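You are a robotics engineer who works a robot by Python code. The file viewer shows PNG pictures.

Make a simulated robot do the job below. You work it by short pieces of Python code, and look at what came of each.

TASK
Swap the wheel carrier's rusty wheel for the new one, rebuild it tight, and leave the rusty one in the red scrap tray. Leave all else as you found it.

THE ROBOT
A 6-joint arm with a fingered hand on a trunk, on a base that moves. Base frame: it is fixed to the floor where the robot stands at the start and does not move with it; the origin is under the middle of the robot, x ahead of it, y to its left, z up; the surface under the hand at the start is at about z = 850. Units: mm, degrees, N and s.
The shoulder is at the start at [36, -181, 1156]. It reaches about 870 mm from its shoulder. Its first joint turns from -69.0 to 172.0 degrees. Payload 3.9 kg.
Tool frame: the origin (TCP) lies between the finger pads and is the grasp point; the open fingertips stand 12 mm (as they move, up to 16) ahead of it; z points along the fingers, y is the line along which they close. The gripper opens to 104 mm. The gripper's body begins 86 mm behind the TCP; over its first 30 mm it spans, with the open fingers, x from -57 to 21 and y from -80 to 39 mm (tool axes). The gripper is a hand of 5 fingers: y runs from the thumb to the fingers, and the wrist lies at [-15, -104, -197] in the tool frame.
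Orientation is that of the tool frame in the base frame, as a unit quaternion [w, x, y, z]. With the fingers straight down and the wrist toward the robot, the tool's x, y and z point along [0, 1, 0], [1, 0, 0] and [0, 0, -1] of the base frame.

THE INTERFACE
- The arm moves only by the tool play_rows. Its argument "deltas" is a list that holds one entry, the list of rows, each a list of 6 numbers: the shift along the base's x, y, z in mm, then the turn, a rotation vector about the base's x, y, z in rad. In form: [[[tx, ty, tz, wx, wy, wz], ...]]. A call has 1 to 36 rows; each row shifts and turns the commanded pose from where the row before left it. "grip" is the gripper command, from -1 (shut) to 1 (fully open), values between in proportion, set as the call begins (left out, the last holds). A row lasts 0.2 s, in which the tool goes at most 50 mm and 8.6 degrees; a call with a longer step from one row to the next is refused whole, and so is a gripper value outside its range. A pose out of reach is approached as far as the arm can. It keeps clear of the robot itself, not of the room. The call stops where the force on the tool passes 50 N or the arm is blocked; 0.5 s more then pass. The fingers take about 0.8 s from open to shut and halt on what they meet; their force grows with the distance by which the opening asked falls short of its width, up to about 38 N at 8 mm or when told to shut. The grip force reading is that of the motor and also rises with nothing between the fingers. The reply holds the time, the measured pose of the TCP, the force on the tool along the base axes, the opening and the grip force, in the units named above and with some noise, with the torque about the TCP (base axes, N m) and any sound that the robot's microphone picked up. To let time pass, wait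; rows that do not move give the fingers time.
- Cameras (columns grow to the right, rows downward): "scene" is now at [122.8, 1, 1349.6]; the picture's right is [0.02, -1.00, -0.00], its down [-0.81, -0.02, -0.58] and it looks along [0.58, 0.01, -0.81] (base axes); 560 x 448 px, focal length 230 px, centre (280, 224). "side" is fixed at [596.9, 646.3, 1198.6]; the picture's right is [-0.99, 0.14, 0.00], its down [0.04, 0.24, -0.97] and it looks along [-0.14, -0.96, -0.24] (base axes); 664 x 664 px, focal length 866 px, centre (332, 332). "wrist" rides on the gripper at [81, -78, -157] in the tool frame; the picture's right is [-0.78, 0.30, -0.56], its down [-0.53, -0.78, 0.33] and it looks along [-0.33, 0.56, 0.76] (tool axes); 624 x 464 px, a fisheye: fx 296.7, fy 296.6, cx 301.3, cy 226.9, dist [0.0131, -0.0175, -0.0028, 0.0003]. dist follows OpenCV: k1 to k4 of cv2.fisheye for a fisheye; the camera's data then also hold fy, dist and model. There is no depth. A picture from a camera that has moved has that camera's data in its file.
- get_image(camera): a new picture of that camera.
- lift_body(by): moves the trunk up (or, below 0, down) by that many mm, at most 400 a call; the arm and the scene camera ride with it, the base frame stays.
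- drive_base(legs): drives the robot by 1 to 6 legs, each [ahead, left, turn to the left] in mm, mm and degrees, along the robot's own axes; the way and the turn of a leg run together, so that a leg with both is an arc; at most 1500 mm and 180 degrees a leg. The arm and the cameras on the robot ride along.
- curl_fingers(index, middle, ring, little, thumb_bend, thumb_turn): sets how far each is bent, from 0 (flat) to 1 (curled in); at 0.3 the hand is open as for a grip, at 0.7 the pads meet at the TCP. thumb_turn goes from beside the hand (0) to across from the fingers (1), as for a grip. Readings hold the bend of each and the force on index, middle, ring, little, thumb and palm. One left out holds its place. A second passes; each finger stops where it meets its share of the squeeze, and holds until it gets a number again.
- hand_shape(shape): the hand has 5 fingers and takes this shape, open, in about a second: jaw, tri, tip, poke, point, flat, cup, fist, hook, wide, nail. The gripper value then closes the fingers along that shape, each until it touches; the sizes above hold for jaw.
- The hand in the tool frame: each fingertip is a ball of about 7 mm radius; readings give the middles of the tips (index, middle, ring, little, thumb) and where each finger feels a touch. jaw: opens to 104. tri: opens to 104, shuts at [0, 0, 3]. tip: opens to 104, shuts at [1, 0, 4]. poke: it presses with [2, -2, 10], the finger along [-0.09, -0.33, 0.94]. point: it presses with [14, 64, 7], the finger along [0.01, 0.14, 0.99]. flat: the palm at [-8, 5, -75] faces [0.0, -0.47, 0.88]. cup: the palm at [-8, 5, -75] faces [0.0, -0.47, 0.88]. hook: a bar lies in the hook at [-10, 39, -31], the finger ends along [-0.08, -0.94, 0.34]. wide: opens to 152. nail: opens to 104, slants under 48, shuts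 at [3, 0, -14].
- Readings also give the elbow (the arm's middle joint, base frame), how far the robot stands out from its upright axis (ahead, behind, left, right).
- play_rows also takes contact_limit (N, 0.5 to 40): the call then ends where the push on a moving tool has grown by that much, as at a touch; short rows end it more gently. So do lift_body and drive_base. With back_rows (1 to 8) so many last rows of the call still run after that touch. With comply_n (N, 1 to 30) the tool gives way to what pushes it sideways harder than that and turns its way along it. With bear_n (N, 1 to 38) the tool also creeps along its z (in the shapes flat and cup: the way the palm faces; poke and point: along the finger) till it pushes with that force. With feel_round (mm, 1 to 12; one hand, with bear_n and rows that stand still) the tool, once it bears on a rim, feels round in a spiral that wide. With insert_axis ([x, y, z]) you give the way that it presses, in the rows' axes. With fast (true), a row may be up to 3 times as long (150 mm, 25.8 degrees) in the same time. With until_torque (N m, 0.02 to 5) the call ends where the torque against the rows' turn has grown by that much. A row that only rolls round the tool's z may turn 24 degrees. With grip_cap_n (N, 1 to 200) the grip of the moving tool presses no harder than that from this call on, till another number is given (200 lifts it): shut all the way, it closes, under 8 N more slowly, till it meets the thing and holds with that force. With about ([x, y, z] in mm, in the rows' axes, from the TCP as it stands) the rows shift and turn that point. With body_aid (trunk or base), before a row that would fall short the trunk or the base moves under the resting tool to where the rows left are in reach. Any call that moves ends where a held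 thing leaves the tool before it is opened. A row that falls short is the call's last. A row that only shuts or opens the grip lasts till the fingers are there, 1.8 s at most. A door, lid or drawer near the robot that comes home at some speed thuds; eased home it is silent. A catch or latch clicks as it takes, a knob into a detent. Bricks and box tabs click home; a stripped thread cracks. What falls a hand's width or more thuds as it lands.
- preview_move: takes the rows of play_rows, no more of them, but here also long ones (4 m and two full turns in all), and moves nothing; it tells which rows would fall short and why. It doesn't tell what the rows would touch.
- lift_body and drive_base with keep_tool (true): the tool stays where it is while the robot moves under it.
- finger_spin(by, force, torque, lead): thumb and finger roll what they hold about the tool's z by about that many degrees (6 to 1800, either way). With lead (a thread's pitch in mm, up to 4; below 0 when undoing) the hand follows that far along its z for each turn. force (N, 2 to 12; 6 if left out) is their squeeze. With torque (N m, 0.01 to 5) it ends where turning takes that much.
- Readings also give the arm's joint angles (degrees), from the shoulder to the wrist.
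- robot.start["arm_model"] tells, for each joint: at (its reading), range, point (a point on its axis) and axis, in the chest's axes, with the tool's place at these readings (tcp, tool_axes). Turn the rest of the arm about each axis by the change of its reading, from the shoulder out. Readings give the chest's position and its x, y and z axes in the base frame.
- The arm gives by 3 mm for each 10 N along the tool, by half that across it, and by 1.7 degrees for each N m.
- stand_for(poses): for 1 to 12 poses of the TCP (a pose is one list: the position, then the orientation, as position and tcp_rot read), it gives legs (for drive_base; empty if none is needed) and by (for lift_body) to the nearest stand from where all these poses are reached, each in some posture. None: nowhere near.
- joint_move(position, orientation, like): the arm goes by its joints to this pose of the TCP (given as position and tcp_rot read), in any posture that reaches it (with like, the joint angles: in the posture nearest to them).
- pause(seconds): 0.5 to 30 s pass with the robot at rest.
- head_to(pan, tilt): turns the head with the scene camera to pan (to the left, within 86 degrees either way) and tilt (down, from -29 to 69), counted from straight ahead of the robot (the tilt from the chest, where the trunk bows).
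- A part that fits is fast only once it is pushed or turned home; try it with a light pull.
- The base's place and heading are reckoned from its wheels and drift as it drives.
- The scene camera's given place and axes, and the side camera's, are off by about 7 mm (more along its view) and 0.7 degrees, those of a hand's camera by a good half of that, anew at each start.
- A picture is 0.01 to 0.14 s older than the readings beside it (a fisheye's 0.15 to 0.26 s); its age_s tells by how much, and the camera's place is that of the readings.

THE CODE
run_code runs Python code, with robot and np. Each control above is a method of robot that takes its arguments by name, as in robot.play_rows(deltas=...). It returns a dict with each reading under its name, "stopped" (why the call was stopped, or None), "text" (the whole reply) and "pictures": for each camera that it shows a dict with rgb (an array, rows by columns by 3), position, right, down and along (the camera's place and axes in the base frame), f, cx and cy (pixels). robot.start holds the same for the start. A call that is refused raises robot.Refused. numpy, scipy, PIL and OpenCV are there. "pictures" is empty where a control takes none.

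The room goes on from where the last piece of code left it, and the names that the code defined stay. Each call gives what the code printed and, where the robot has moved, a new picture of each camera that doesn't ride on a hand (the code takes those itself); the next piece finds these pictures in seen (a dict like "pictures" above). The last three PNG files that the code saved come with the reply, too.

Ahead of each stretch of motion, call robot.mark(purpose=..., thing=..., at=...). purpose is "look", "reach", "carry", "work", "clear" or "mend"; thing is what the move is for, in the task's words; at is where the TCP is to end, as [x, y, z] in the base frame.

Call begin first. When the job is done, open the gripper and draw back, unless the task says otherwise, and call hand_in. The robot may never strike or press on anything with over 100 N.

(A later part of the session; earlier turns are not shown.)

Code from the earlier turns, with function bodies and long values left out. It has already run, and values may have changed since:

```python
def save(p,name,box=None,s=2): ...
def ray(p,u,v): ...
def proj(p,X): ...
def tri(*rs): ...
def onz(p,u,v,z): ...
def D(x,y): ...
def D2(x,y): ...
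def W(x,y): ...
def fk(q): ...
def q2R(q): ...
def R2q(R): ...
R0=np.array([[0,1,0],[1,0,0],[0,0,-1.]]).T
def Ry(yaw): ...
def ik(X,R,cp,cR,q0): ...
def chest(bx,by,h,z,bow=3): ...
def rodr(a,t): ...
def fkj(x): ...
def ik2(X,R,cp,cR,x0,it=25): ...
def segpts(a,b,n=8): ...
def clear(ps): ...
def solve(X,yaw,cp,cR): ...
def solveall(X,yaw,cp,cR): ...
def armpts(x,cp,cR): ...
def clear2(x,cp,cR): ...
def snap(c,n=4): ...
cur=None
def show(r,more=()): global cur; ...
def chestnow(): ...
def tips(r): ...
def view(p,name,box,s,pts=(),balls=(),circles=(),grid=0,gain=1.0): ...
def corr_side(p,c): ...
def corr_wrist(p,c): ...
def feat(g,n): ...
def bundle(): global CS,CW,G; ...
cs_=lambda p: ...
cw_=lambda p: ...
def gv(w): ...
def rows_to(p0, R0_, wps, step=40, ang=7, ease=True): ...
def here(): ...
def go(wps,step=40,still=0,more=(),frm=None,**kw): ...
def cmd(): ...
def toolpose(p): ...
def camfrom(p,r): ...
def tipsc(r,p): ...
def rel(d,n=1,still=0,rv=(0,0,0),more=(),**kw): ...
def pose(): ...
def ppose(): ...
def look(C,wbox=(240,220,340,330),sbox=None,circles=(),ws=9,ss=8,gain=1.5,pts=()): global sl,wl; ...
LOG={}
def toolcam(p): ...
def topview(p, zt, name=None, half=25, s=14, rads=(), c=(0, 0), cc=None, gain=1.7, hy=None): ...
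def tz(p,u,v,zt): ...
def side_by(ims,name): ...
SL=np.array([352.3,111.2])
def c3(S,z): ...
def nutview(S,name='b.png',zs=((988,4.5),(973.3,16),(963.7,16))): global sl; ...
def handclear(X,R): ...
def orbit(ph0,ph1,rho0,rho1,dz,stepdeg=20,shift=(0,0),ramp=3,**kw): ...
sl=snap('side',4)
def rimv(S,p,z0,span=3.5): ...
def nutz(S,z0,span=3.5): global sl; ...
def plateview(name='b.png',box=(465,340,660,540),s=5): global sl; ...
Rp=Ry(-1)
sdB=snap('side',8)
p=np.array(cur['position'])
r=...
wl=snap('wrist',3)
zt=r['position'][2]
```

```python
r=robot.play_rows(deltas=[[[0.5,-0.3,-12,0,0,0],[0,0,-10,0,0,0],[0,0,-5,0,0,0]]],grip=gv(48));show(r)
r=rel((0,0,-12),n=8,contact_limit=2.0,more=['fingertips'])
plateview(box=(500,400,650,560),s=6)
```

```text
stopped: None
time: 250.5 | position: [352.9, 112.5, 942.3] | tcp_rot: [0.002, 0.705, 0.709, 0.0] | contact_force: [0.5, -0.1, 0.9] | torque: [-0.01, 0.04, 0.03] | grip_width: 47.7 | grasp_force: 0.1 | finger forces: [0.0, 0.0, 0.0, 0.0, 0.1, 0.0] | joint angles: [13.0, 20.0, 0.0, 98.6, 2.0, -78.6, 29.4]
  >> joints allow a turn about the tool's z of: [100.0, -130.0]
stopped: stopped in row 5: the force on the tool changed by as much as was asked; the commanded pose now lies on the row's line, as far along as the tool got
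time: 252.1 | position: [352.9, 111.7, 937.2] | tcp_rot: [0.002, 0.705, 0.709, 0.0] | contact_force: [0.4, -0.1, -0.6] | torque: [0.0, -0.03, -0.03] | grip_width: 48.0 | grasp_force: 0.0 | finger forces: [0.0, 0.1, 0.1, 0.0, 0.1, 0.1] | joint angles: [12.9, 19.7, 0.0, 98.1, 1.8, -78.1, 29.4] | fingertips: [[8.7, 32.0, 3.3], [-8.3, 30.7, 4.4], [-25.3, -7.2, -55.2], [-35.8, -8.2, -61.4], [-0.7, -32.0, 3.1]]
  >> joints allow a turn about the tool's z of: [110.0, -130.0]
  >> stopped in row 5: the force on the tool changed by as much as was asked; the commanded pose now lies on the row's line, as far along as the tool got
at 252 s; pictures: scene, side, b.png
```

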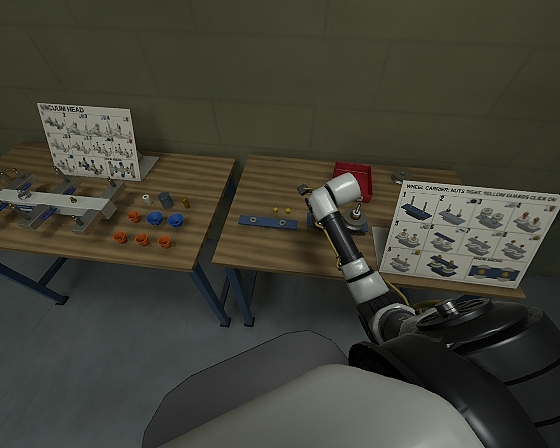

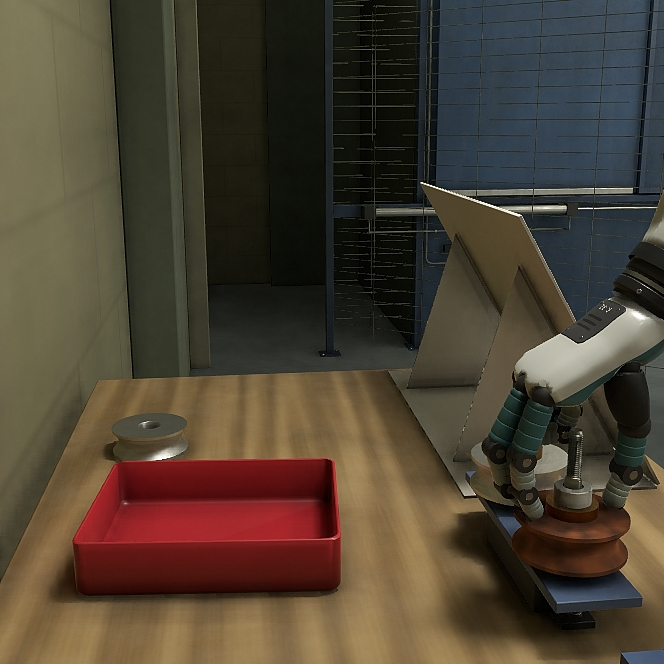

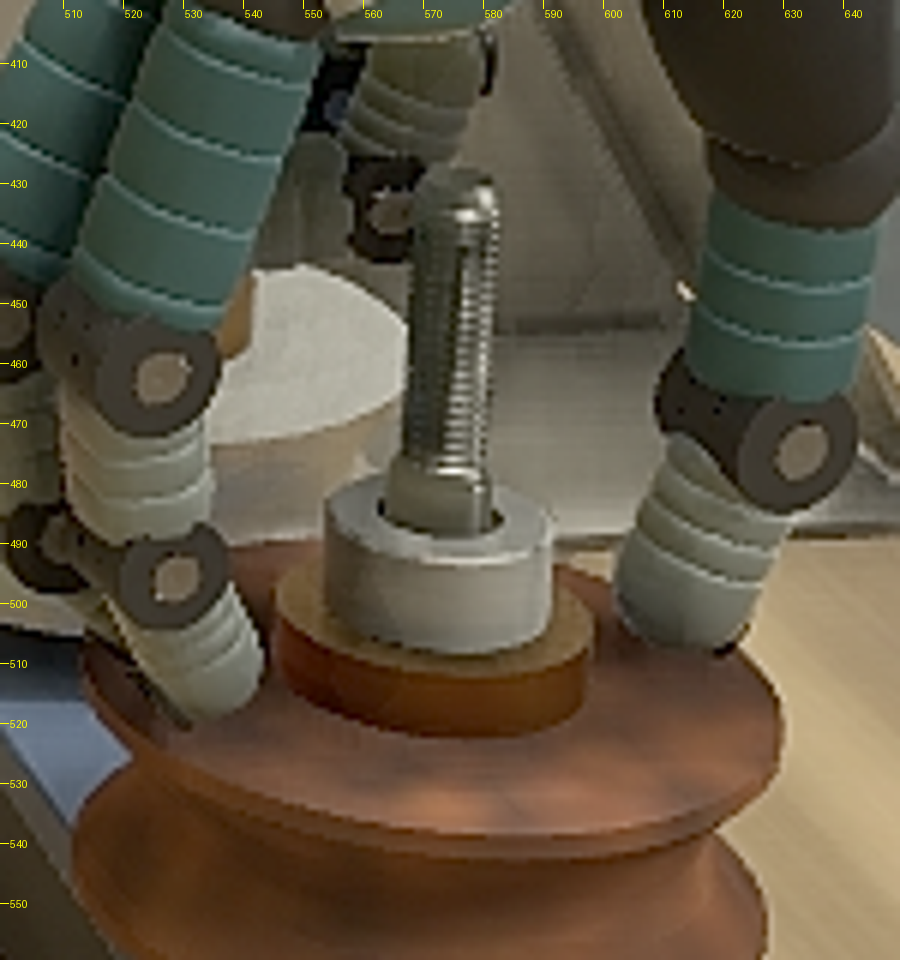

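```python
r=robot.play_rows(deltas=[[[0.]*6]*2],bear_n=2.5);show(r)
r=robot.play_rows(deltas=[[[0.]*6]*3],grip=-1,grip_cap_n=7,bear_n=2.5);show(r,['fingertips'])
plateview(box=(500,400,650,560),s=6)
wl=snap('wrist',3);zt=r['position'][2];wB0=wl;pB0=np.array(r['position'])
side_by([topview(wl,zt-946.3,rads=[12.5],s=12,half=28),topview(wl,zt-934.3,rads=[17.7],s=12,half=28)],'a.png')
```

```text
stopped: None
time: 252.8 | position: [352.7, 111.4, 937.0] | tcp_rot: [0.002, 0.705, 0.709, 0.001] | contact_force: [0.1, -0.1, 2.8] | torque: [-0.02, 0.06, -0.02] | grip_width: 48.0 | grasp_force: 0.1 | finger forces: [0.1, 1.2, 0.1, 0.0, 1.9, 0.1] | joint angles: [12.8, 19.8, 0.0, 98.1, 1.8, -77.8, 29.5]
  >> mean force: [0.05, 0.37, 1.41]
  >> touch: [-, [-12.7, 30.3, 12.4], -, -, [4.8, -35.4, 11.8]]
  >> joints allow a turn about the tool's z of: [130.0, -130.0]
stopped: None
time: 254.0 | position: [352.8, 111.5, 937.6] | tcp_rot: [0.001, 0.705, 0.709, 0.0] | contact_force: [-2.0, -0.3, 4.1] | torque: [0.03, 0.15, 0.02] | grip_width: 29.7 | grasp_force: 3.3 | finger forces: [0.1, 0.5, 0.1, 0.1, 5.0, 0.0] | joint angles: [12.9, 19.8, 0.0, 98.1, 1.9, -78.0, 29.4] | fingertips: [[8.4, 23.2, 3.4], [-9.0, 20.3, 4.7], [-25.3, -7.2, -55.2], [-35.8, -8.2, -61.4], [-0.2, -24.3, 4.0]]
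  >> mean force: [-0.64, 0.13, 3.91]
  >> touch: [-, [-6.2, 15.1, 5.4], -, -, [2.6, -27.6, 12.0]]
  >> joints allow a turn about the tool's z of: [110.0, -130.0]
at 254 s; pictures: scene, side, b.png, a.png
```

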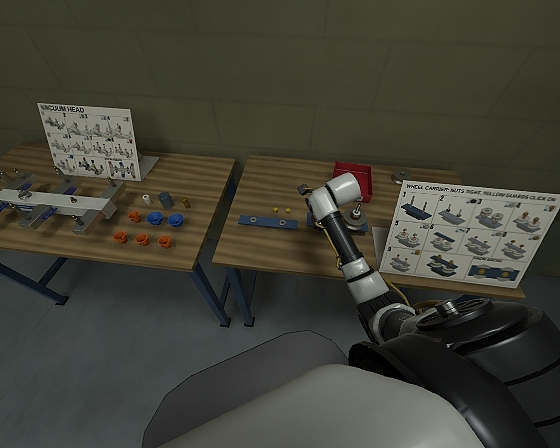

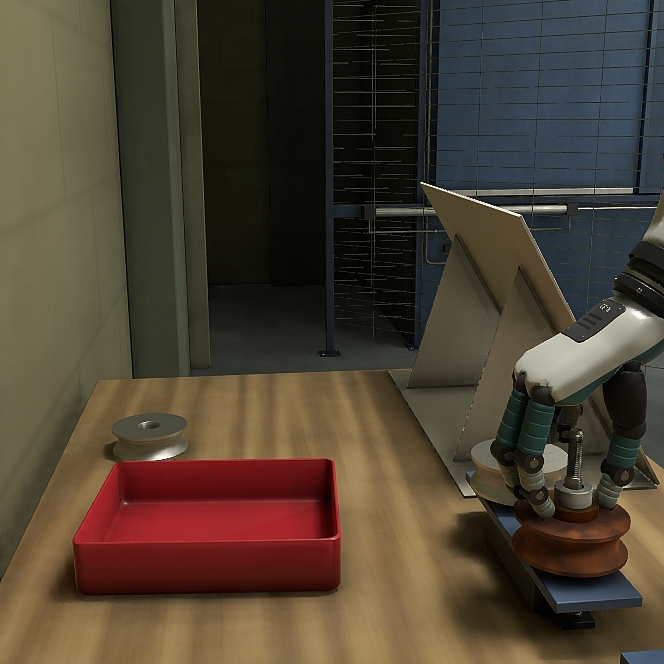

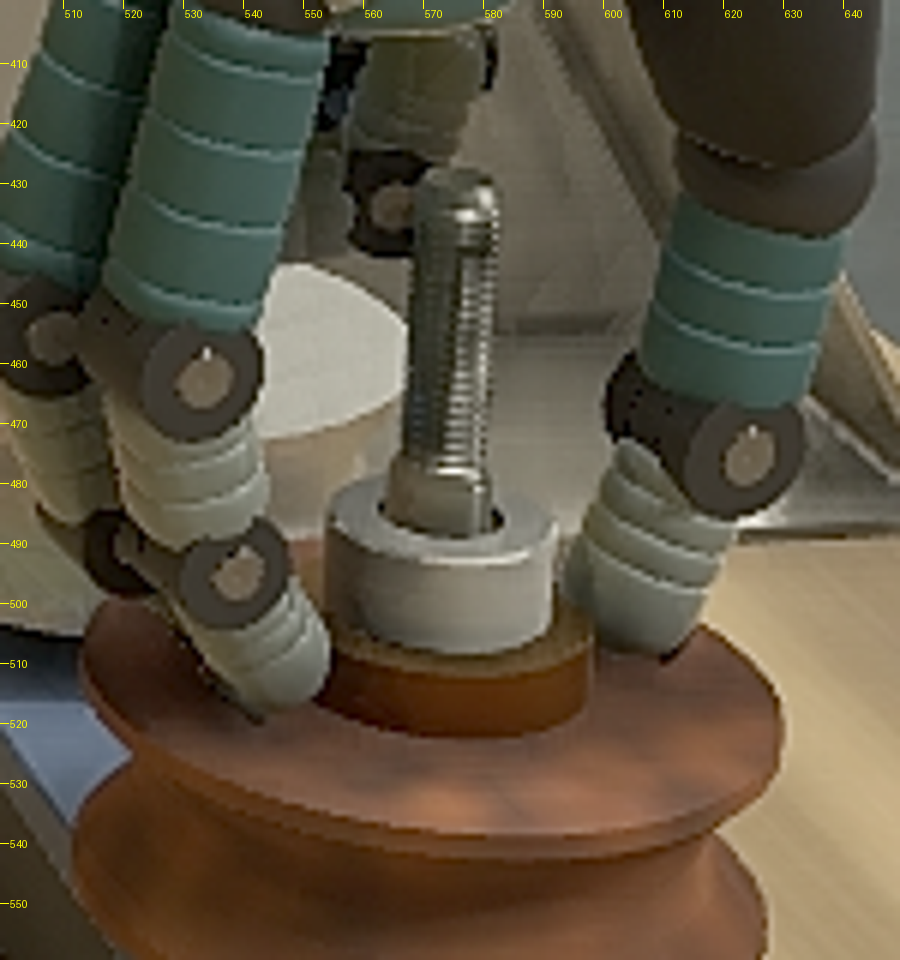

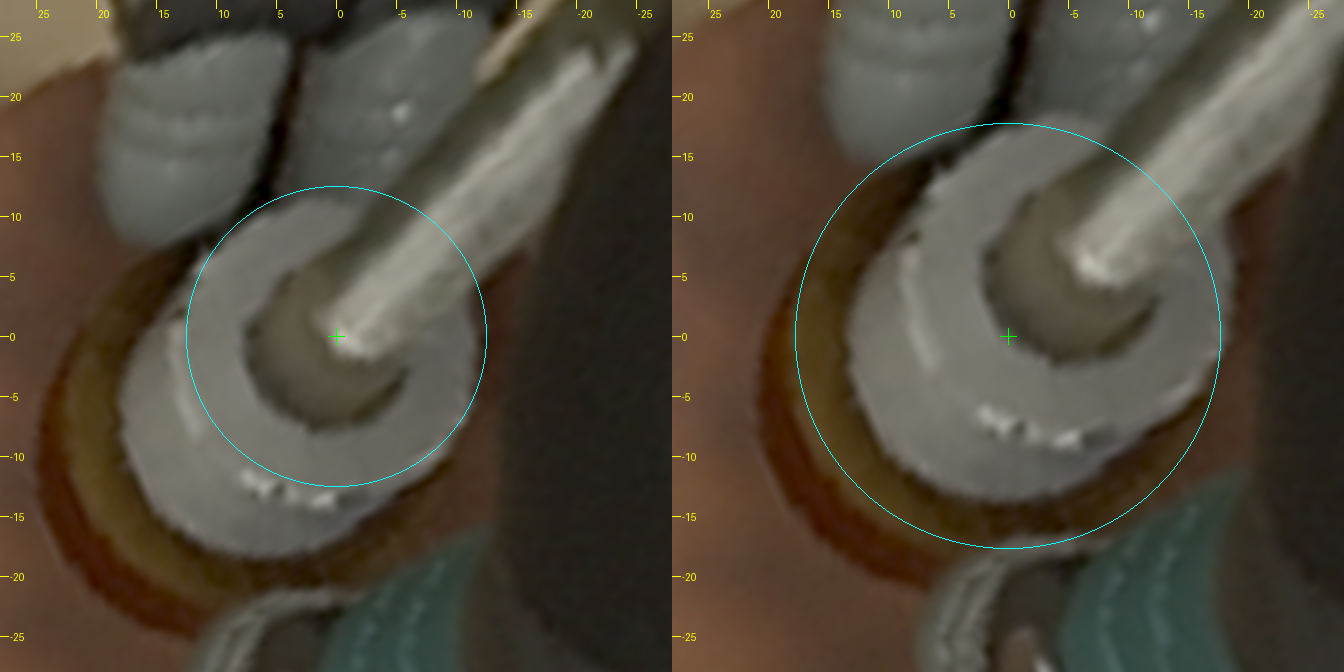

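```python
r=robot.play_rows(deltas=[[[0.]*6]*5],grip=-1,grip_cap_n=7,bear_n=1.5);show(r,['fingertips'])
plateview(box=(500,400,650,560),s=6)
```

```text
stopped: None
time: 255.5 | position: [352.6, 111.5, 937.5] | tcp_rot: [0.002, 0.705, 0.709, 0.0] | contact_force: [1.4, -0.9, 1.4] | torque: [0.02, 0.07, -0.01] | grip_width: 27.4 | grasp_force: 7.2 | finger forces: [3.0, 4.6, 0.0, 0.1, 7.3, 0.0] | joint angles: [12.9, 19.7, 0.0, 98.2, 1.8, -78.1, 29.4] | fingertips: [[8.1, 21.8, 4.2], [-8.4, 19.4, 4.0], [-25.4, -6.4, -65.1], [-37.0, -6.1, -69.6], [-0.2, -24.3, 2.9]]
  >> mean force: [0.74, -0.42, 1.98]
  >> touch: [[5.9, 16.6, 4.1], [-6.0, 15.6, 4.5], -, -, [1.1, -19.9, 5.6]]
  >> joints allow a turn about the tool's z of: [110.0, -130.0]
at 256 s; pictures: scene, side, b.png
```

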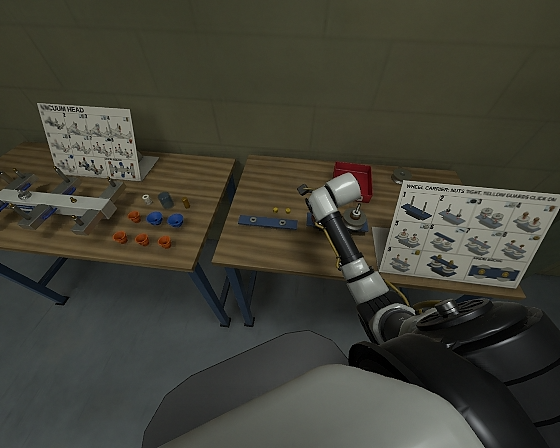

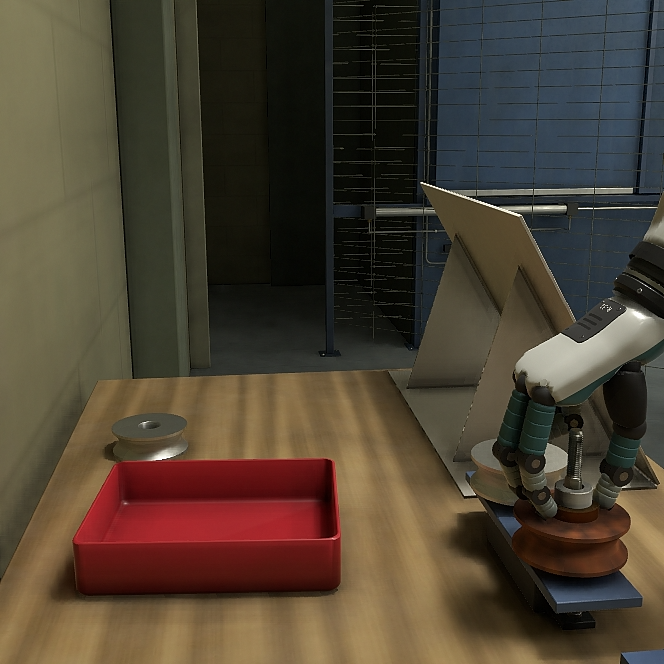

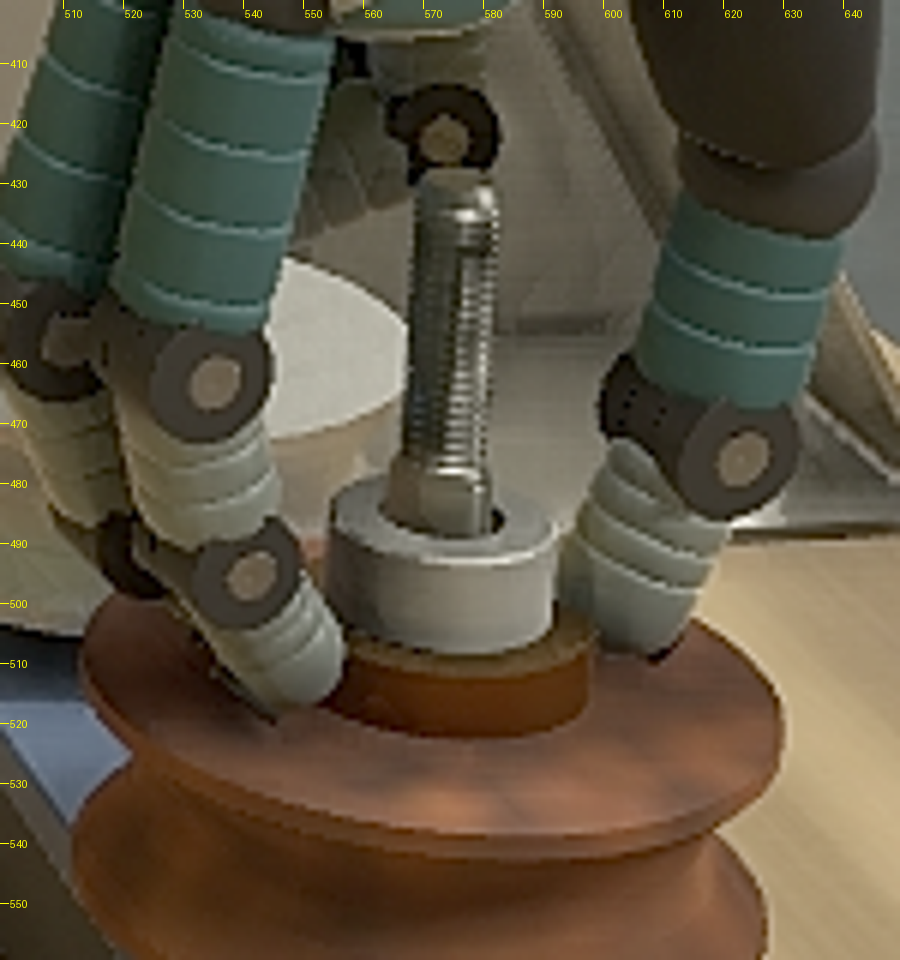

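```python
robot.mark(purpose='carry',thing='bush with its spacer',at=[245,170,890])
r=robot.play_rows(deltas=[[[0.4,0,1.5,0,0,0]]+[[0,0,2.5,0,0,0]]*4+[[0.]*6]*2],contact_limit=6);show(r,['fingertips'])
plateview(box=(500,400,650,560),s=6)
```

```text
stopped: None
time: 257.5 | position: [352.4, 111.2, 949.2] | tcp_rot: [0.002, 0.705, 0.709, 0.0] | contact_force: [-0.9, 0.0, -0.1] | torque: [-0.03, 0.01, 0.0] | grip_width: 20.8 | grasp_force: 7.3 | finger forces: [1.6, 2.2, 0.0, 0.0, 4.4, 0.0] | joint angles: [13.5, 20.2, 0.0, 99.6, 2.3, -80.1, 29.4] | fingertips: [[8.7, 17.5, 4.1], [-8.5, 14.9, 3.3], [-25.4, -4.3, -65.0], [-37.2, -4.9, -71.3], [0.7, -17.7, 2.0]]
  >> mean force: [-1.11, -0.11, -0.18]
  >> touch: [[6.8, 10.4, 4.7], [-5.9, 10.0, 3.5], -, -, [2.3, -12.4, 2.6]]
  >> joints allow a turn about the tool's z of: [100.0, -140.0]
at 257 s; pictures: scene, side, b.png
```

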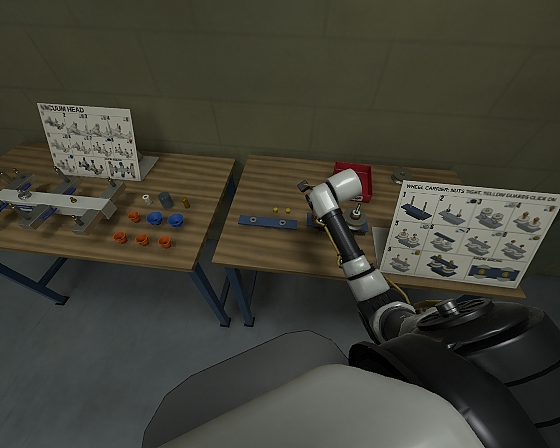

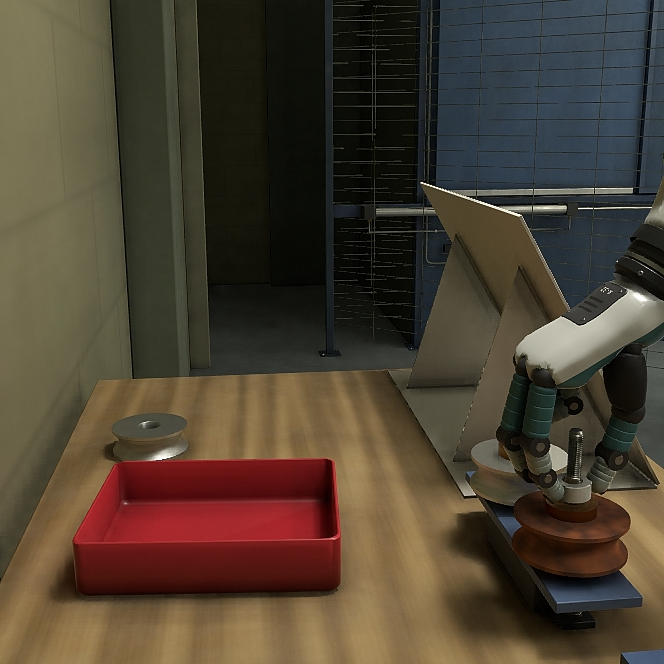

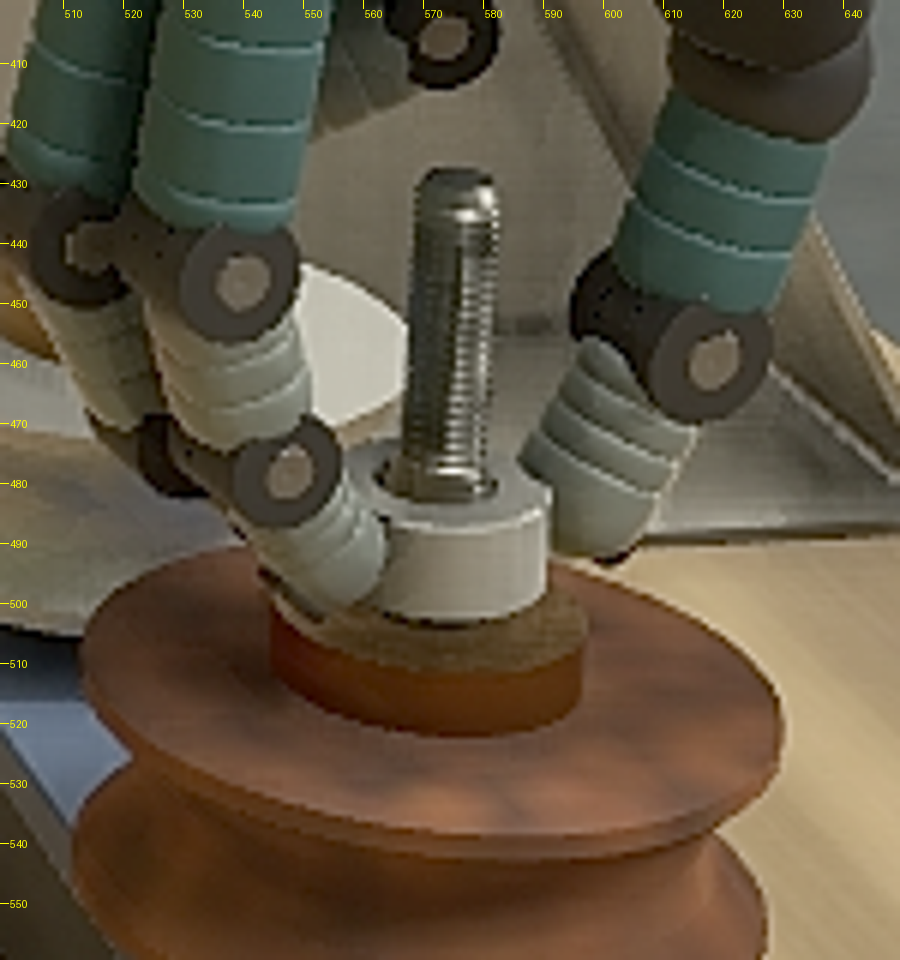

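```python
robot.mark(purpose='carry',thing='spacer',at=[250,190,863])
r=robot.play_rows(deltas=[[[-0.5,0,4,0,0,0]]+[[0,0,7,0,0,0]]*7+[[0.]*6]*2]);show(r,['fingertips'])
wl=snap('wrist',3);REFS=dict(w=wl,pos=np.array(r['position']))
topview(wl,-1,'a.png',rads=[12.5,6.5],s=14)
plateview(box=(500,370,650,560),s=5);REFS['s']=sl
```

```text
stopped: None
time: 259.6 | position: [351.6, 111.3, 1001.6] | tcp_rot: [0.002, 0.705, 0.709, 0.0] | contact_force: [-0.4, -0.2, 0.9] | torque: [-0.01, -0.03, -0.01] | grip_width: 19.4 | grasp_force: 6.6 | finger forces: [2.5, 2.9, 0.0, 0.0, 5.8, 0.0] | joint angles: [17.1, 22.2, 0.0, 105.0, 4.6, -88.8, 29.1] | fingertips: [[9.1, 15.6, 4.1], [-8.3, 13.1, 3.9], [-25.4, -4.3, -65.0], [-37.2, -4.9, -71.3], [1.3, -17.7, 2.8]]
  >> mean force: [-0.18, -0.22, 0.35]
  >> touch: [[8.1, 11.0, 3.9], [-5.6, 8.7, 4.3], -, -, [1.9, -11.8, 2.6]]
  >> joints allow a turn about the tool's z of: [80.0, -110.0]
at 260 s; pictures: scene, side, a.png, b.png
```

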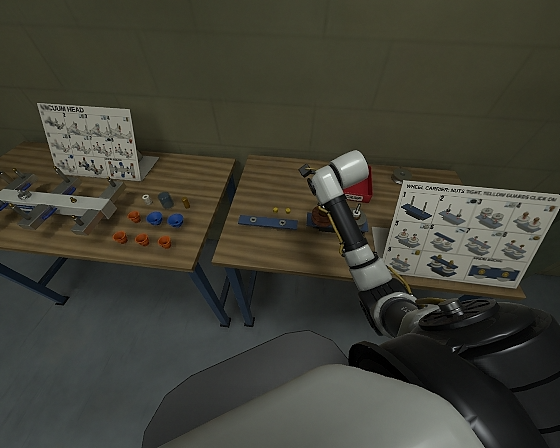

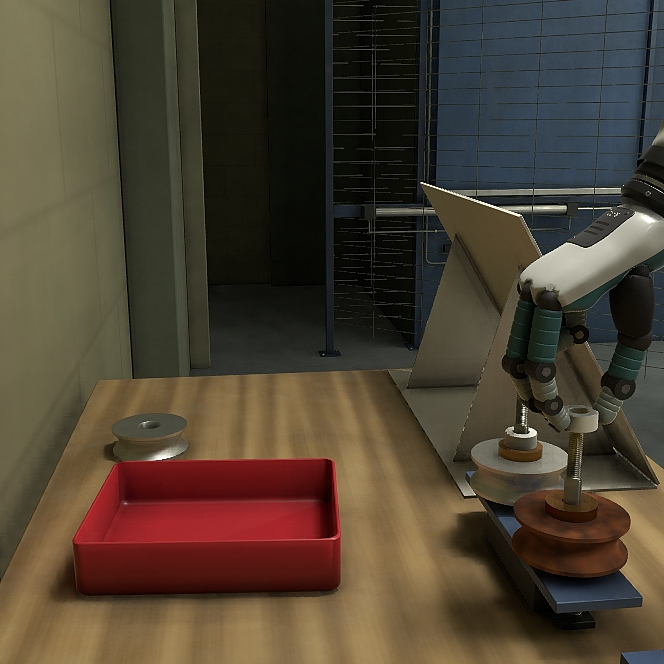

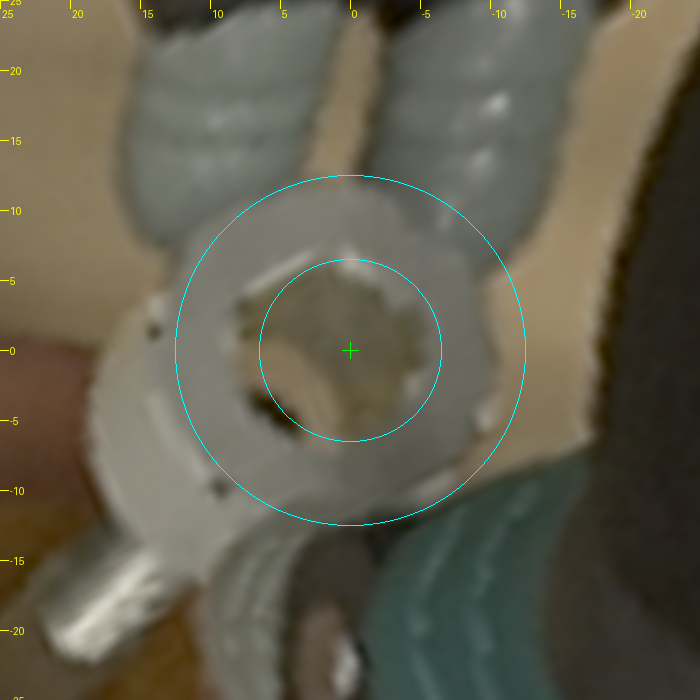

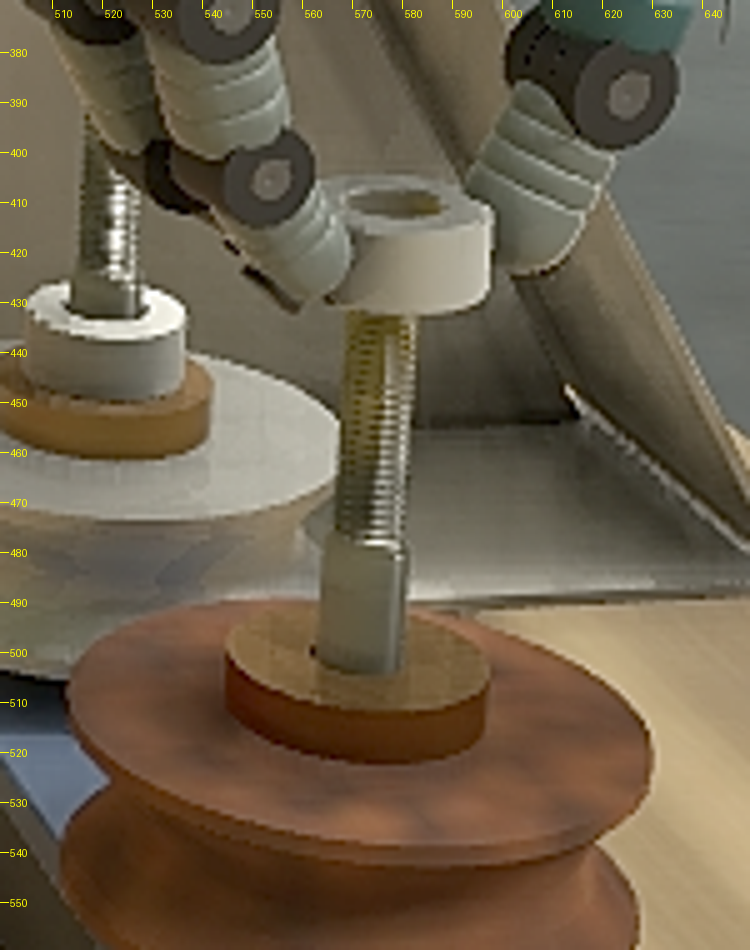

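```python
p=np.array(cur['position'])
r=go([(p+[0,0,9],R0,9),((325,130,1012),R0,20),((275,170,975),R0,32),((252,188,920),R0,32),((250,190,885),R0,22),((250,190,870),R0,10)])
r=rel((0,0,-12),n=7,contact_limit=2.0,more=['fingertips'])
wl=snap('wrist',3);topview(wl,-1,'a.png',rads=[12.5,6.5],s=14)
```

```text
stopped: None
time: 262.9 | position: [249.4, 187.8, 884.0] | tcp_rot: [-0.002, 0.708, 0.706, -0.003] | contact_force: [0.5, 0.6, -0.5] | torque: [0.01, 0.01, 0.04] | grip_width: 19.2 | grasp_force: 7.2 | finger forces: [2.5, 3.1, 0.0, 0.0, 5.5, 0.0] | joint angles: [2.6, -1.7, 0.0, 104.2, -18.9, -74.2, 27.9]
  >> touch: [[8.0, 10.9, 4.6], [-6.1, 8.5, 3.6], -, -, [2.1, -11.8, 2.9]]
  >> out of reach, approached as far as the arm can: row 11 (row 11: the arm would meet the robot's body; short by 5.0 mm and 0.0 degrees)
  >> joints allow a turn about the tool's z of: [0.0, -130.0]
stopped: None
time: 264.7 | position: [251.6, 188.3, 872.7] | tcp_rot: [-0.002, 0.708, 0.706, -0.003] | contact_force: [-0.9, 0.7, -0.3] | torque: [0.02, 0.02, 0.0] | grip_width: 19.2 | grasp_force: 7.5 | finger forces: [2.5, 3.1, 0.0, 0.0, 5.4, 0.1] | joint angles: [2.1, -1.6, 0.0, 102.2, -19.2, -71.8, 28.7] | fingertips: [[9.1, 15.6, 4.1], [-8.9, 14.1, 4.0], [-25.4, -4.3, -65.0], [-37.2, -4.9, -71.3], [-0.2, -17.5, 3.5]]
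  >> touch: [[8.0, 11.1, 3.7], [-5.9, 8.8, 4.2], -, -, [1.7, -11.5, 2.8]]
  >> joints allow a turn about the tool's z of: [0.0, -140.0]
at 265 s; pictures: scene, side, a.png
```

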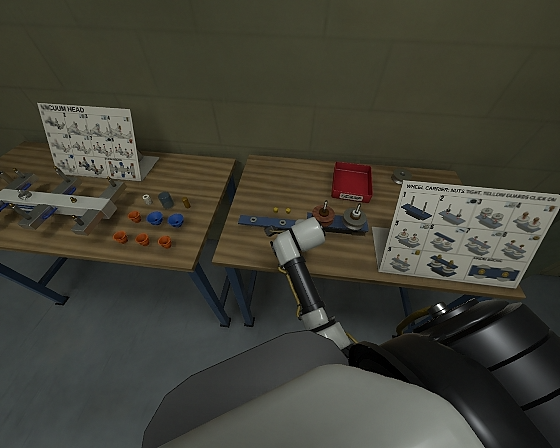

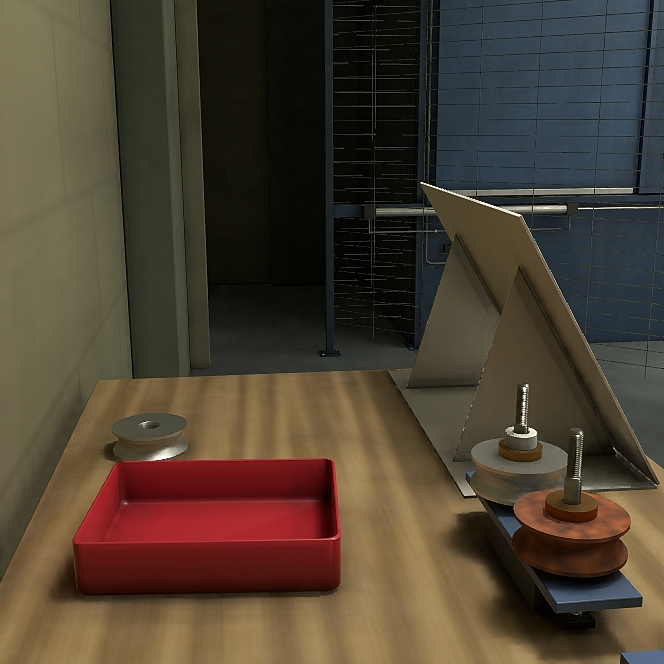

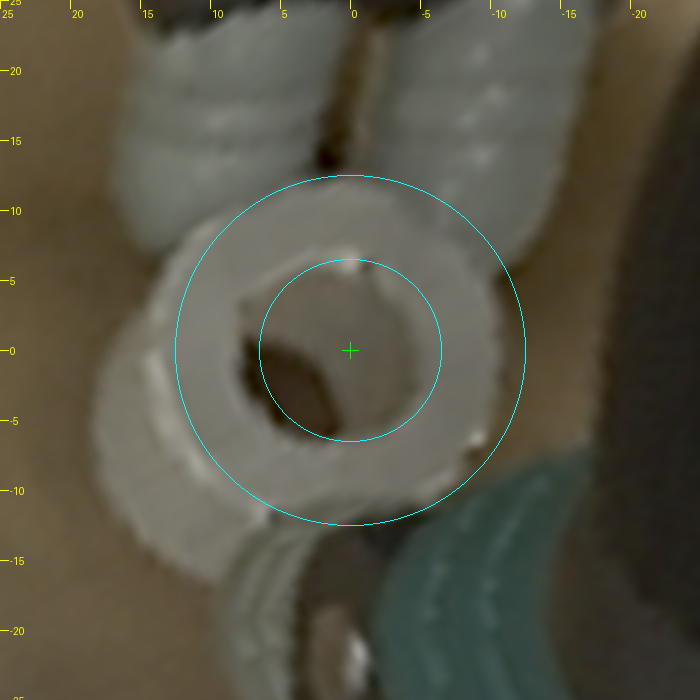

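```python
r=robot.play_rows(deltas=[[[7,-6,-2,0,0,0],[6,-5,-2,0,0,0]]]);show(r)
r=rel((0,0,-10),n=6,contact_limit=2.0,more=['fingertips'])
wl=snap('wrist',3);topview(wl,-1,'a.png',rads=[12.5,6.5],s=14)
```

```text
stopped: None
time: 265.6 | position: [263.6, 177.7, 867.2] | tcp_rot: [-0.001, 0.708, 0.706, -0.003] | contact_force: [0.7, 0.3, 0.3] | torque: [0.01, 0.0, 0.01] | grip_width: 18.2 | grasp_force: 6.6 | finger forces: [2.8, 3.4, 0.0, 0.0, 5.7, 0.0] | joint angles: [2.9, 1.4, 0.0, 100.5, -16.4, -71.1, 29.6]
  >> touch: [[6.6, 10.9, 4.2], [-5.8, 8.9, 4.4], -, -, [1.7, -13.4, 3.2]]
  >> joints allow a turn about the tool's z of: [100.0, -140.0]
stopped: stopped in row 5: the force on the tool changed by as much as was asked; the commanded pose now lies on the row's line, as far along as the tool got
time: 267.1 | position: [264.4, 178.1, 862.4] | tcp_rot: [-0.001, 0.709, 0.706, -0.003] | contact_force: [-0.7, 0.0, 1.8] | torque: [0.01, -0.01, 0.03] | grip_width: 18.1 | grasp_force: 7.4 | finger forces: [2.8, 3.3, 0.1, 0.0, 6.3, 0.0] | joint angles: [2.9, 1.3, 0.0, 99.6, -16.6, -70.2, 29.9] | fingertips: [[7.6, 15.7, 4.3], [-8.9, 14.1, 4.0], [-25.4, -4.3, -65.0], [-37.2, -4.9, -71.3], [-0.5, -17.9, 3.3]]
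  >> touch: [[6.7, 11.4, 3.7], [-6.0, 8.7, 3.8], -, -, [0.8, -14.6, 4.7]]
  >> joints allow a turn about the tool's z of: [100.0, -140.0]
  >> stopped in row 5: the force on the tool changed by as much as was asked; the commanded pose now lies on the row's line, as far along as the tool got
at 267 s; pictures: scene, side, a.png
```

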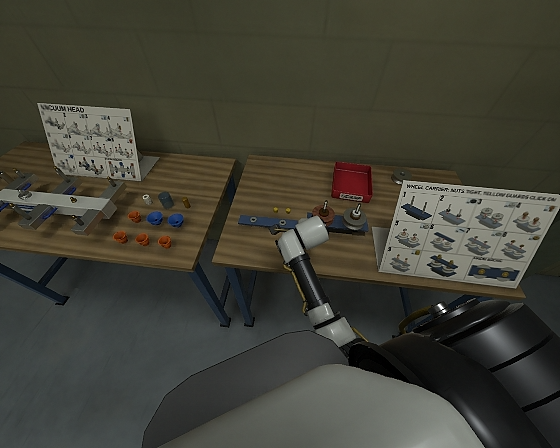

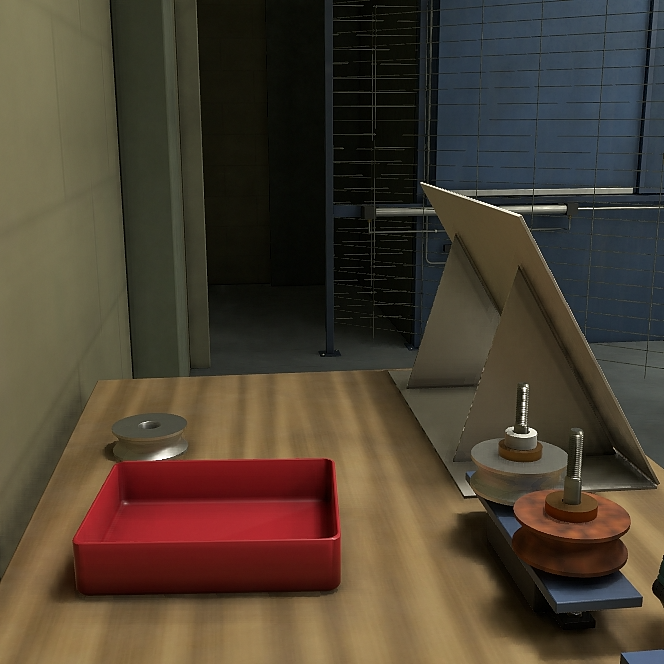

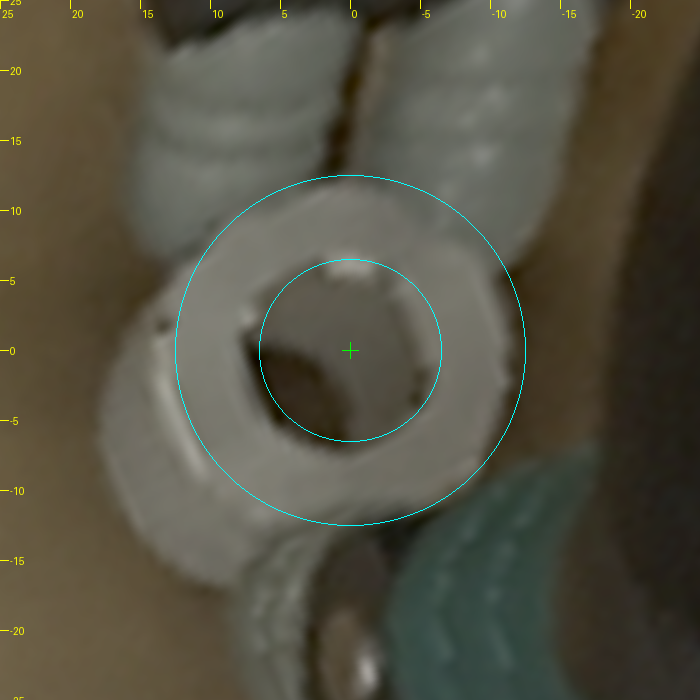

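```python
robot.mark(purpose='clear',thing='spacer',at=[264,178,890])
r=rel((0,0,0),still=1,grip=gv(38))
wl=snap('wrist',3);LOG['sp']=dict(pos=np.array(r['position']),w=wl);c_=topview(wl,0,rads=[12.5,6.5],s=10)
robot.mark(purpose='reach',thing='rusty wheel',at=[352.5,111.2,922])
p=np.array(cur['position'])
r=go([(p+[0,0,25],R0,13),((268,174,950),R0,32),((285,160,995),R0,30)])
r=go([((335,124,1010),R0,32),((352.5,111.2,998),R0,22),((352.5,111.2,948),R0,18)],grip=1,still=3)
wl=snap('wrist',3);zt=r['position'][2]
side_by([c_,topview(wl,zt-925.3,rads=[40],s=7,half=62)],'a.png')
plateview(box=(460,370,664,600),s=4)
```

```text
stopped: None
time: 268.7 | position: [263.9, 178.3, 862.3] | tcp_rot: [-0.001, 0.709, 0.706, -0.003] | contact_force: [0.3, 0.0, 0.5] | torque: [-0.01, 0.0, 0.01] | grip_width: 34.9 | grasp_force: 0.1 | finger forces: [0.0, 0.0, 0.1, 0.0, 0.1, 0.0] | joint angles: [2.8, 1.2, 0.0, 99.6, -16.7, -70.2, 29.9]
  >> mean force: [-0.04, 0.01, 0.7]
  >> joints allow a turn about the tool's z of: [100.0, -140.0]
stopped: None
time: 270.5 | position: [284.6, 161.8, 992.9] | tcp_rot: [-0.001, 0.705, 0.709, 0.0] | contact_force: [-0.6, 0.5, 0.3] | torque: [0.04, -0.01, -0.02] | grip_width: 38.9 | grasp_force: 0.1 | finger forces: [0.0, 0.0, 0.1, 0.1, 0.0, 0.0] | joint angles: [12.1, 7.6, 0.0, 114.4, -9.5, -93.3, 25.3]
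  >> joints allow a turn about the tool's z of: [70.0, -120.0]
stopped: None
time: 272.7 | position: [353.7, 111.0, 950.8] | tcp_rot: [0.001, 0.708, 0.706, 0.001] | contact_force: [0.7, 0.7, 0.6] | torque: [0.0, -0.01, -0.03] | grip_width: 96.9 | grasp_force: 0.1 | finger forces: [0.0, 0.0, 0.1, 0.0, 0.0, 0.0] | joint angles: [13.5, 20.3, 0.0, 99.4, 2.2, -79.9, 29.9]
  >> mean force: [0.38, 0.05, 0.15]
  >> joints allow a turn about the tool's z of: [100.0, -140.0]
at 276 s; pictures: scene, side, a.png, b.png
```

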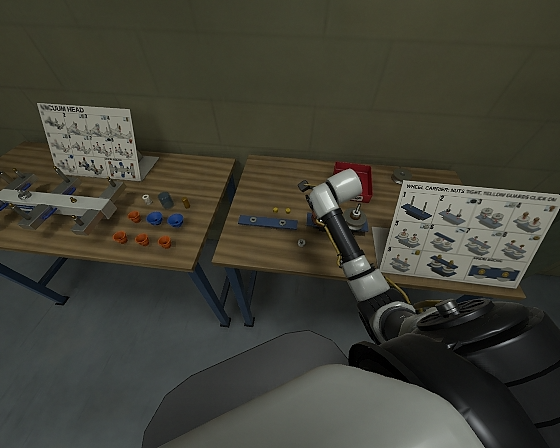

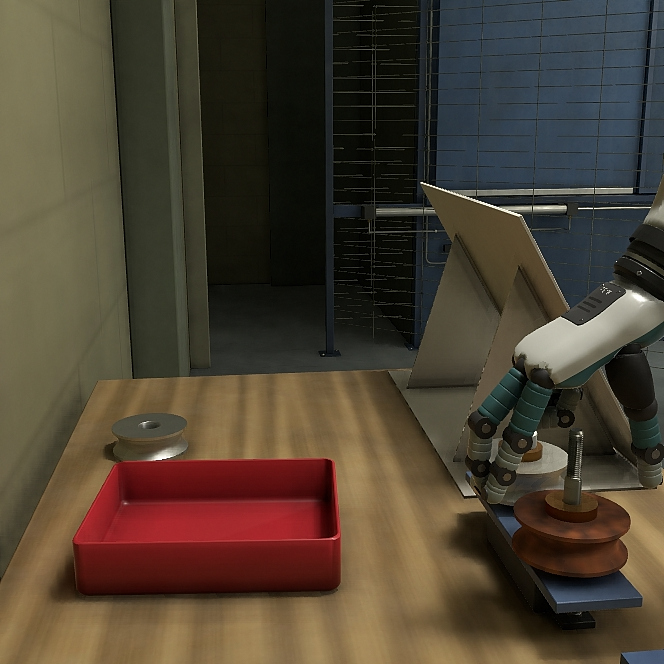

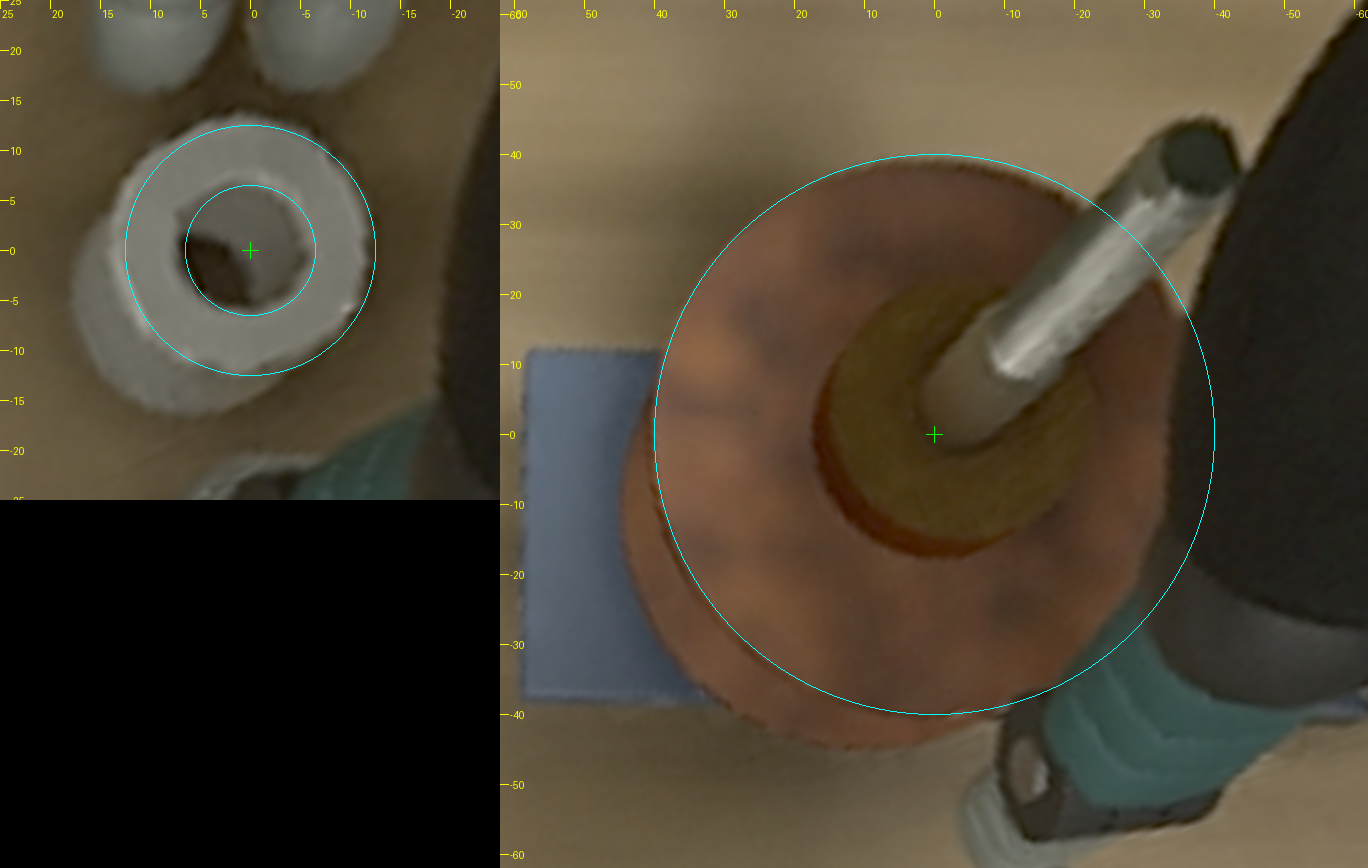

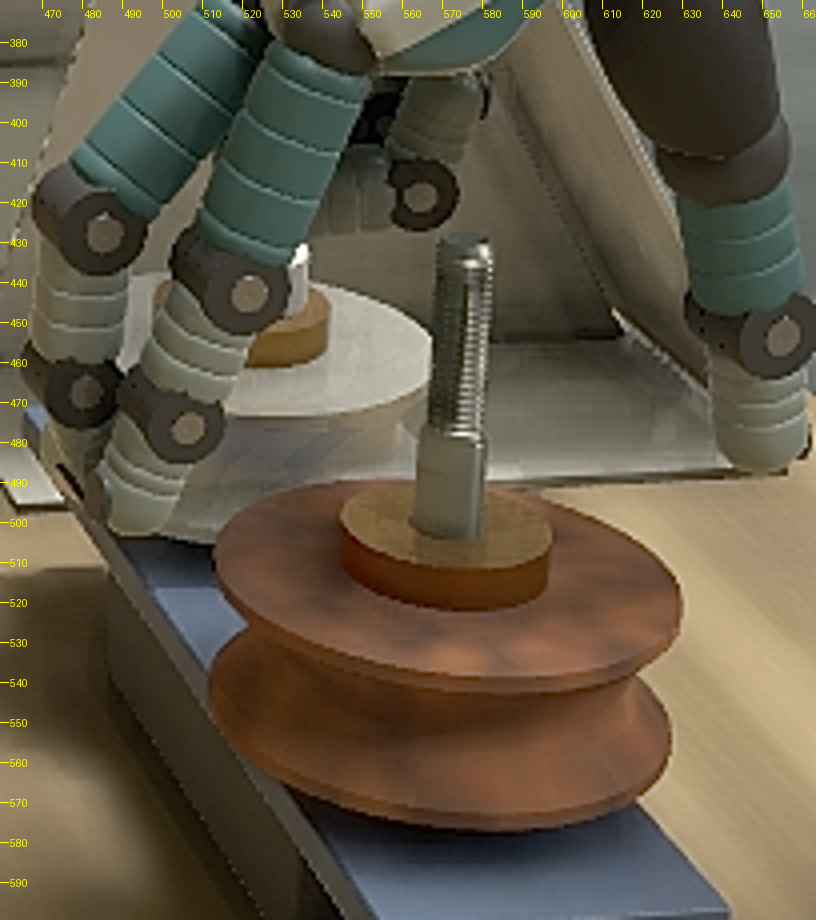

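```python
r=robot.play_rows(deltas=[[[-0.8,0,-10,0,0,0],[0,0,-8,0,0,0]]]);show(r)
r=rel((0,0,-10.5),n=4,contact_limit=2.5,more=['fingertips'])
r=rel((0,0,0),grip=-1,grip_cap_n=24,more=['fingertips'])
plateview(box=(470,390,664,600),s=5)
wl=snap('wrist',3);zt=r['position'][2];wW0=wl;pW0=np.array(r['position'])
topview(wl,zt-925.3,'a.png',rads=[40],s=7,half=62)
```

```text
stopped: None
time: 278.3 | position: [350.5, 110.2, 930.5] | tcp_rot: [0.001, 0.708, 0.706, 0.001] | contact_force: [-0.2, -0.6, -0.4] | torque: [-0.01, 0.01, -0.02] | grip_width: 96.9 | grasp_force: 0.1 | finger forces: [0.0, 0.0, 0.0, 0.0, 0.1, 0.0] | joint angles: [12.3, 19.5, 0.0, 97.6, 1.3, -77.0, 30.1]
  >> joints allow a turn about the tool's z of: [130.0, -130.0]
stopped: None
time: 279.6 | position: [352.2, 108.3, 920.5] | tcp_rot: [0.002, 0.708, 0.706, 0.002] | contact_force: [0.9, -0.4, 0.3] | torque: [0.03, 0.02, -0.05] | grip_width: 96.9 | grasp_force: 0.1 | finger forces: [0.1, 0.0, 0.0, 0.0, 0.1, 0.1] | joint angles: [11.9, 19.3, 0.0, 96.1, 1.1, -75.1, 30.2] | fingertips: [[9.6, 58.7, 3.2], [-9.1, 58.7, 3.6], [-25.0, -6.9, -55.7], [-36.3, -7.9, -62.2], [-0.3, -58.7, 1.3]]
  >> joints allow a turn about the tool's z of: [130.0, -130.0]
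stopped: None
time: 281.4 | position: [352.7, 108.3, 920.5] | tcp_rot: [0.002, 0.708, 0.706, 0.002] | contact_force: [1.3, 0.6, -0.2] | torque: [-0.01, 0.01, 0.03] | grip_width: 76.0 | grasp_force: 17.1 | finger forces: [0.0, 1.5, 0.1, 0.1, 0.1, 0.0] | joint angles: [11.9, 19.3, 0.0, 96.1, 1.1, -75.1, 30.2] | fingertips: [[9.0, 43.5, 4.4], [-9.1, 38.7, 4.2], [-25.0, -6.9, -55.7], [-36.3, -7.9, -62.2], [-0.8, -48.6, 2.8]]
  >> mean force: [0.14, -0.2, -0.03]
  >> touch: [-, [-8.3, 35.0, 1.3], -, -, -]
  >> joints allow a turn about the tool's z of: [130.0, -130.0]
at 281 s; pictures: scene, side, b.png, a.png
```

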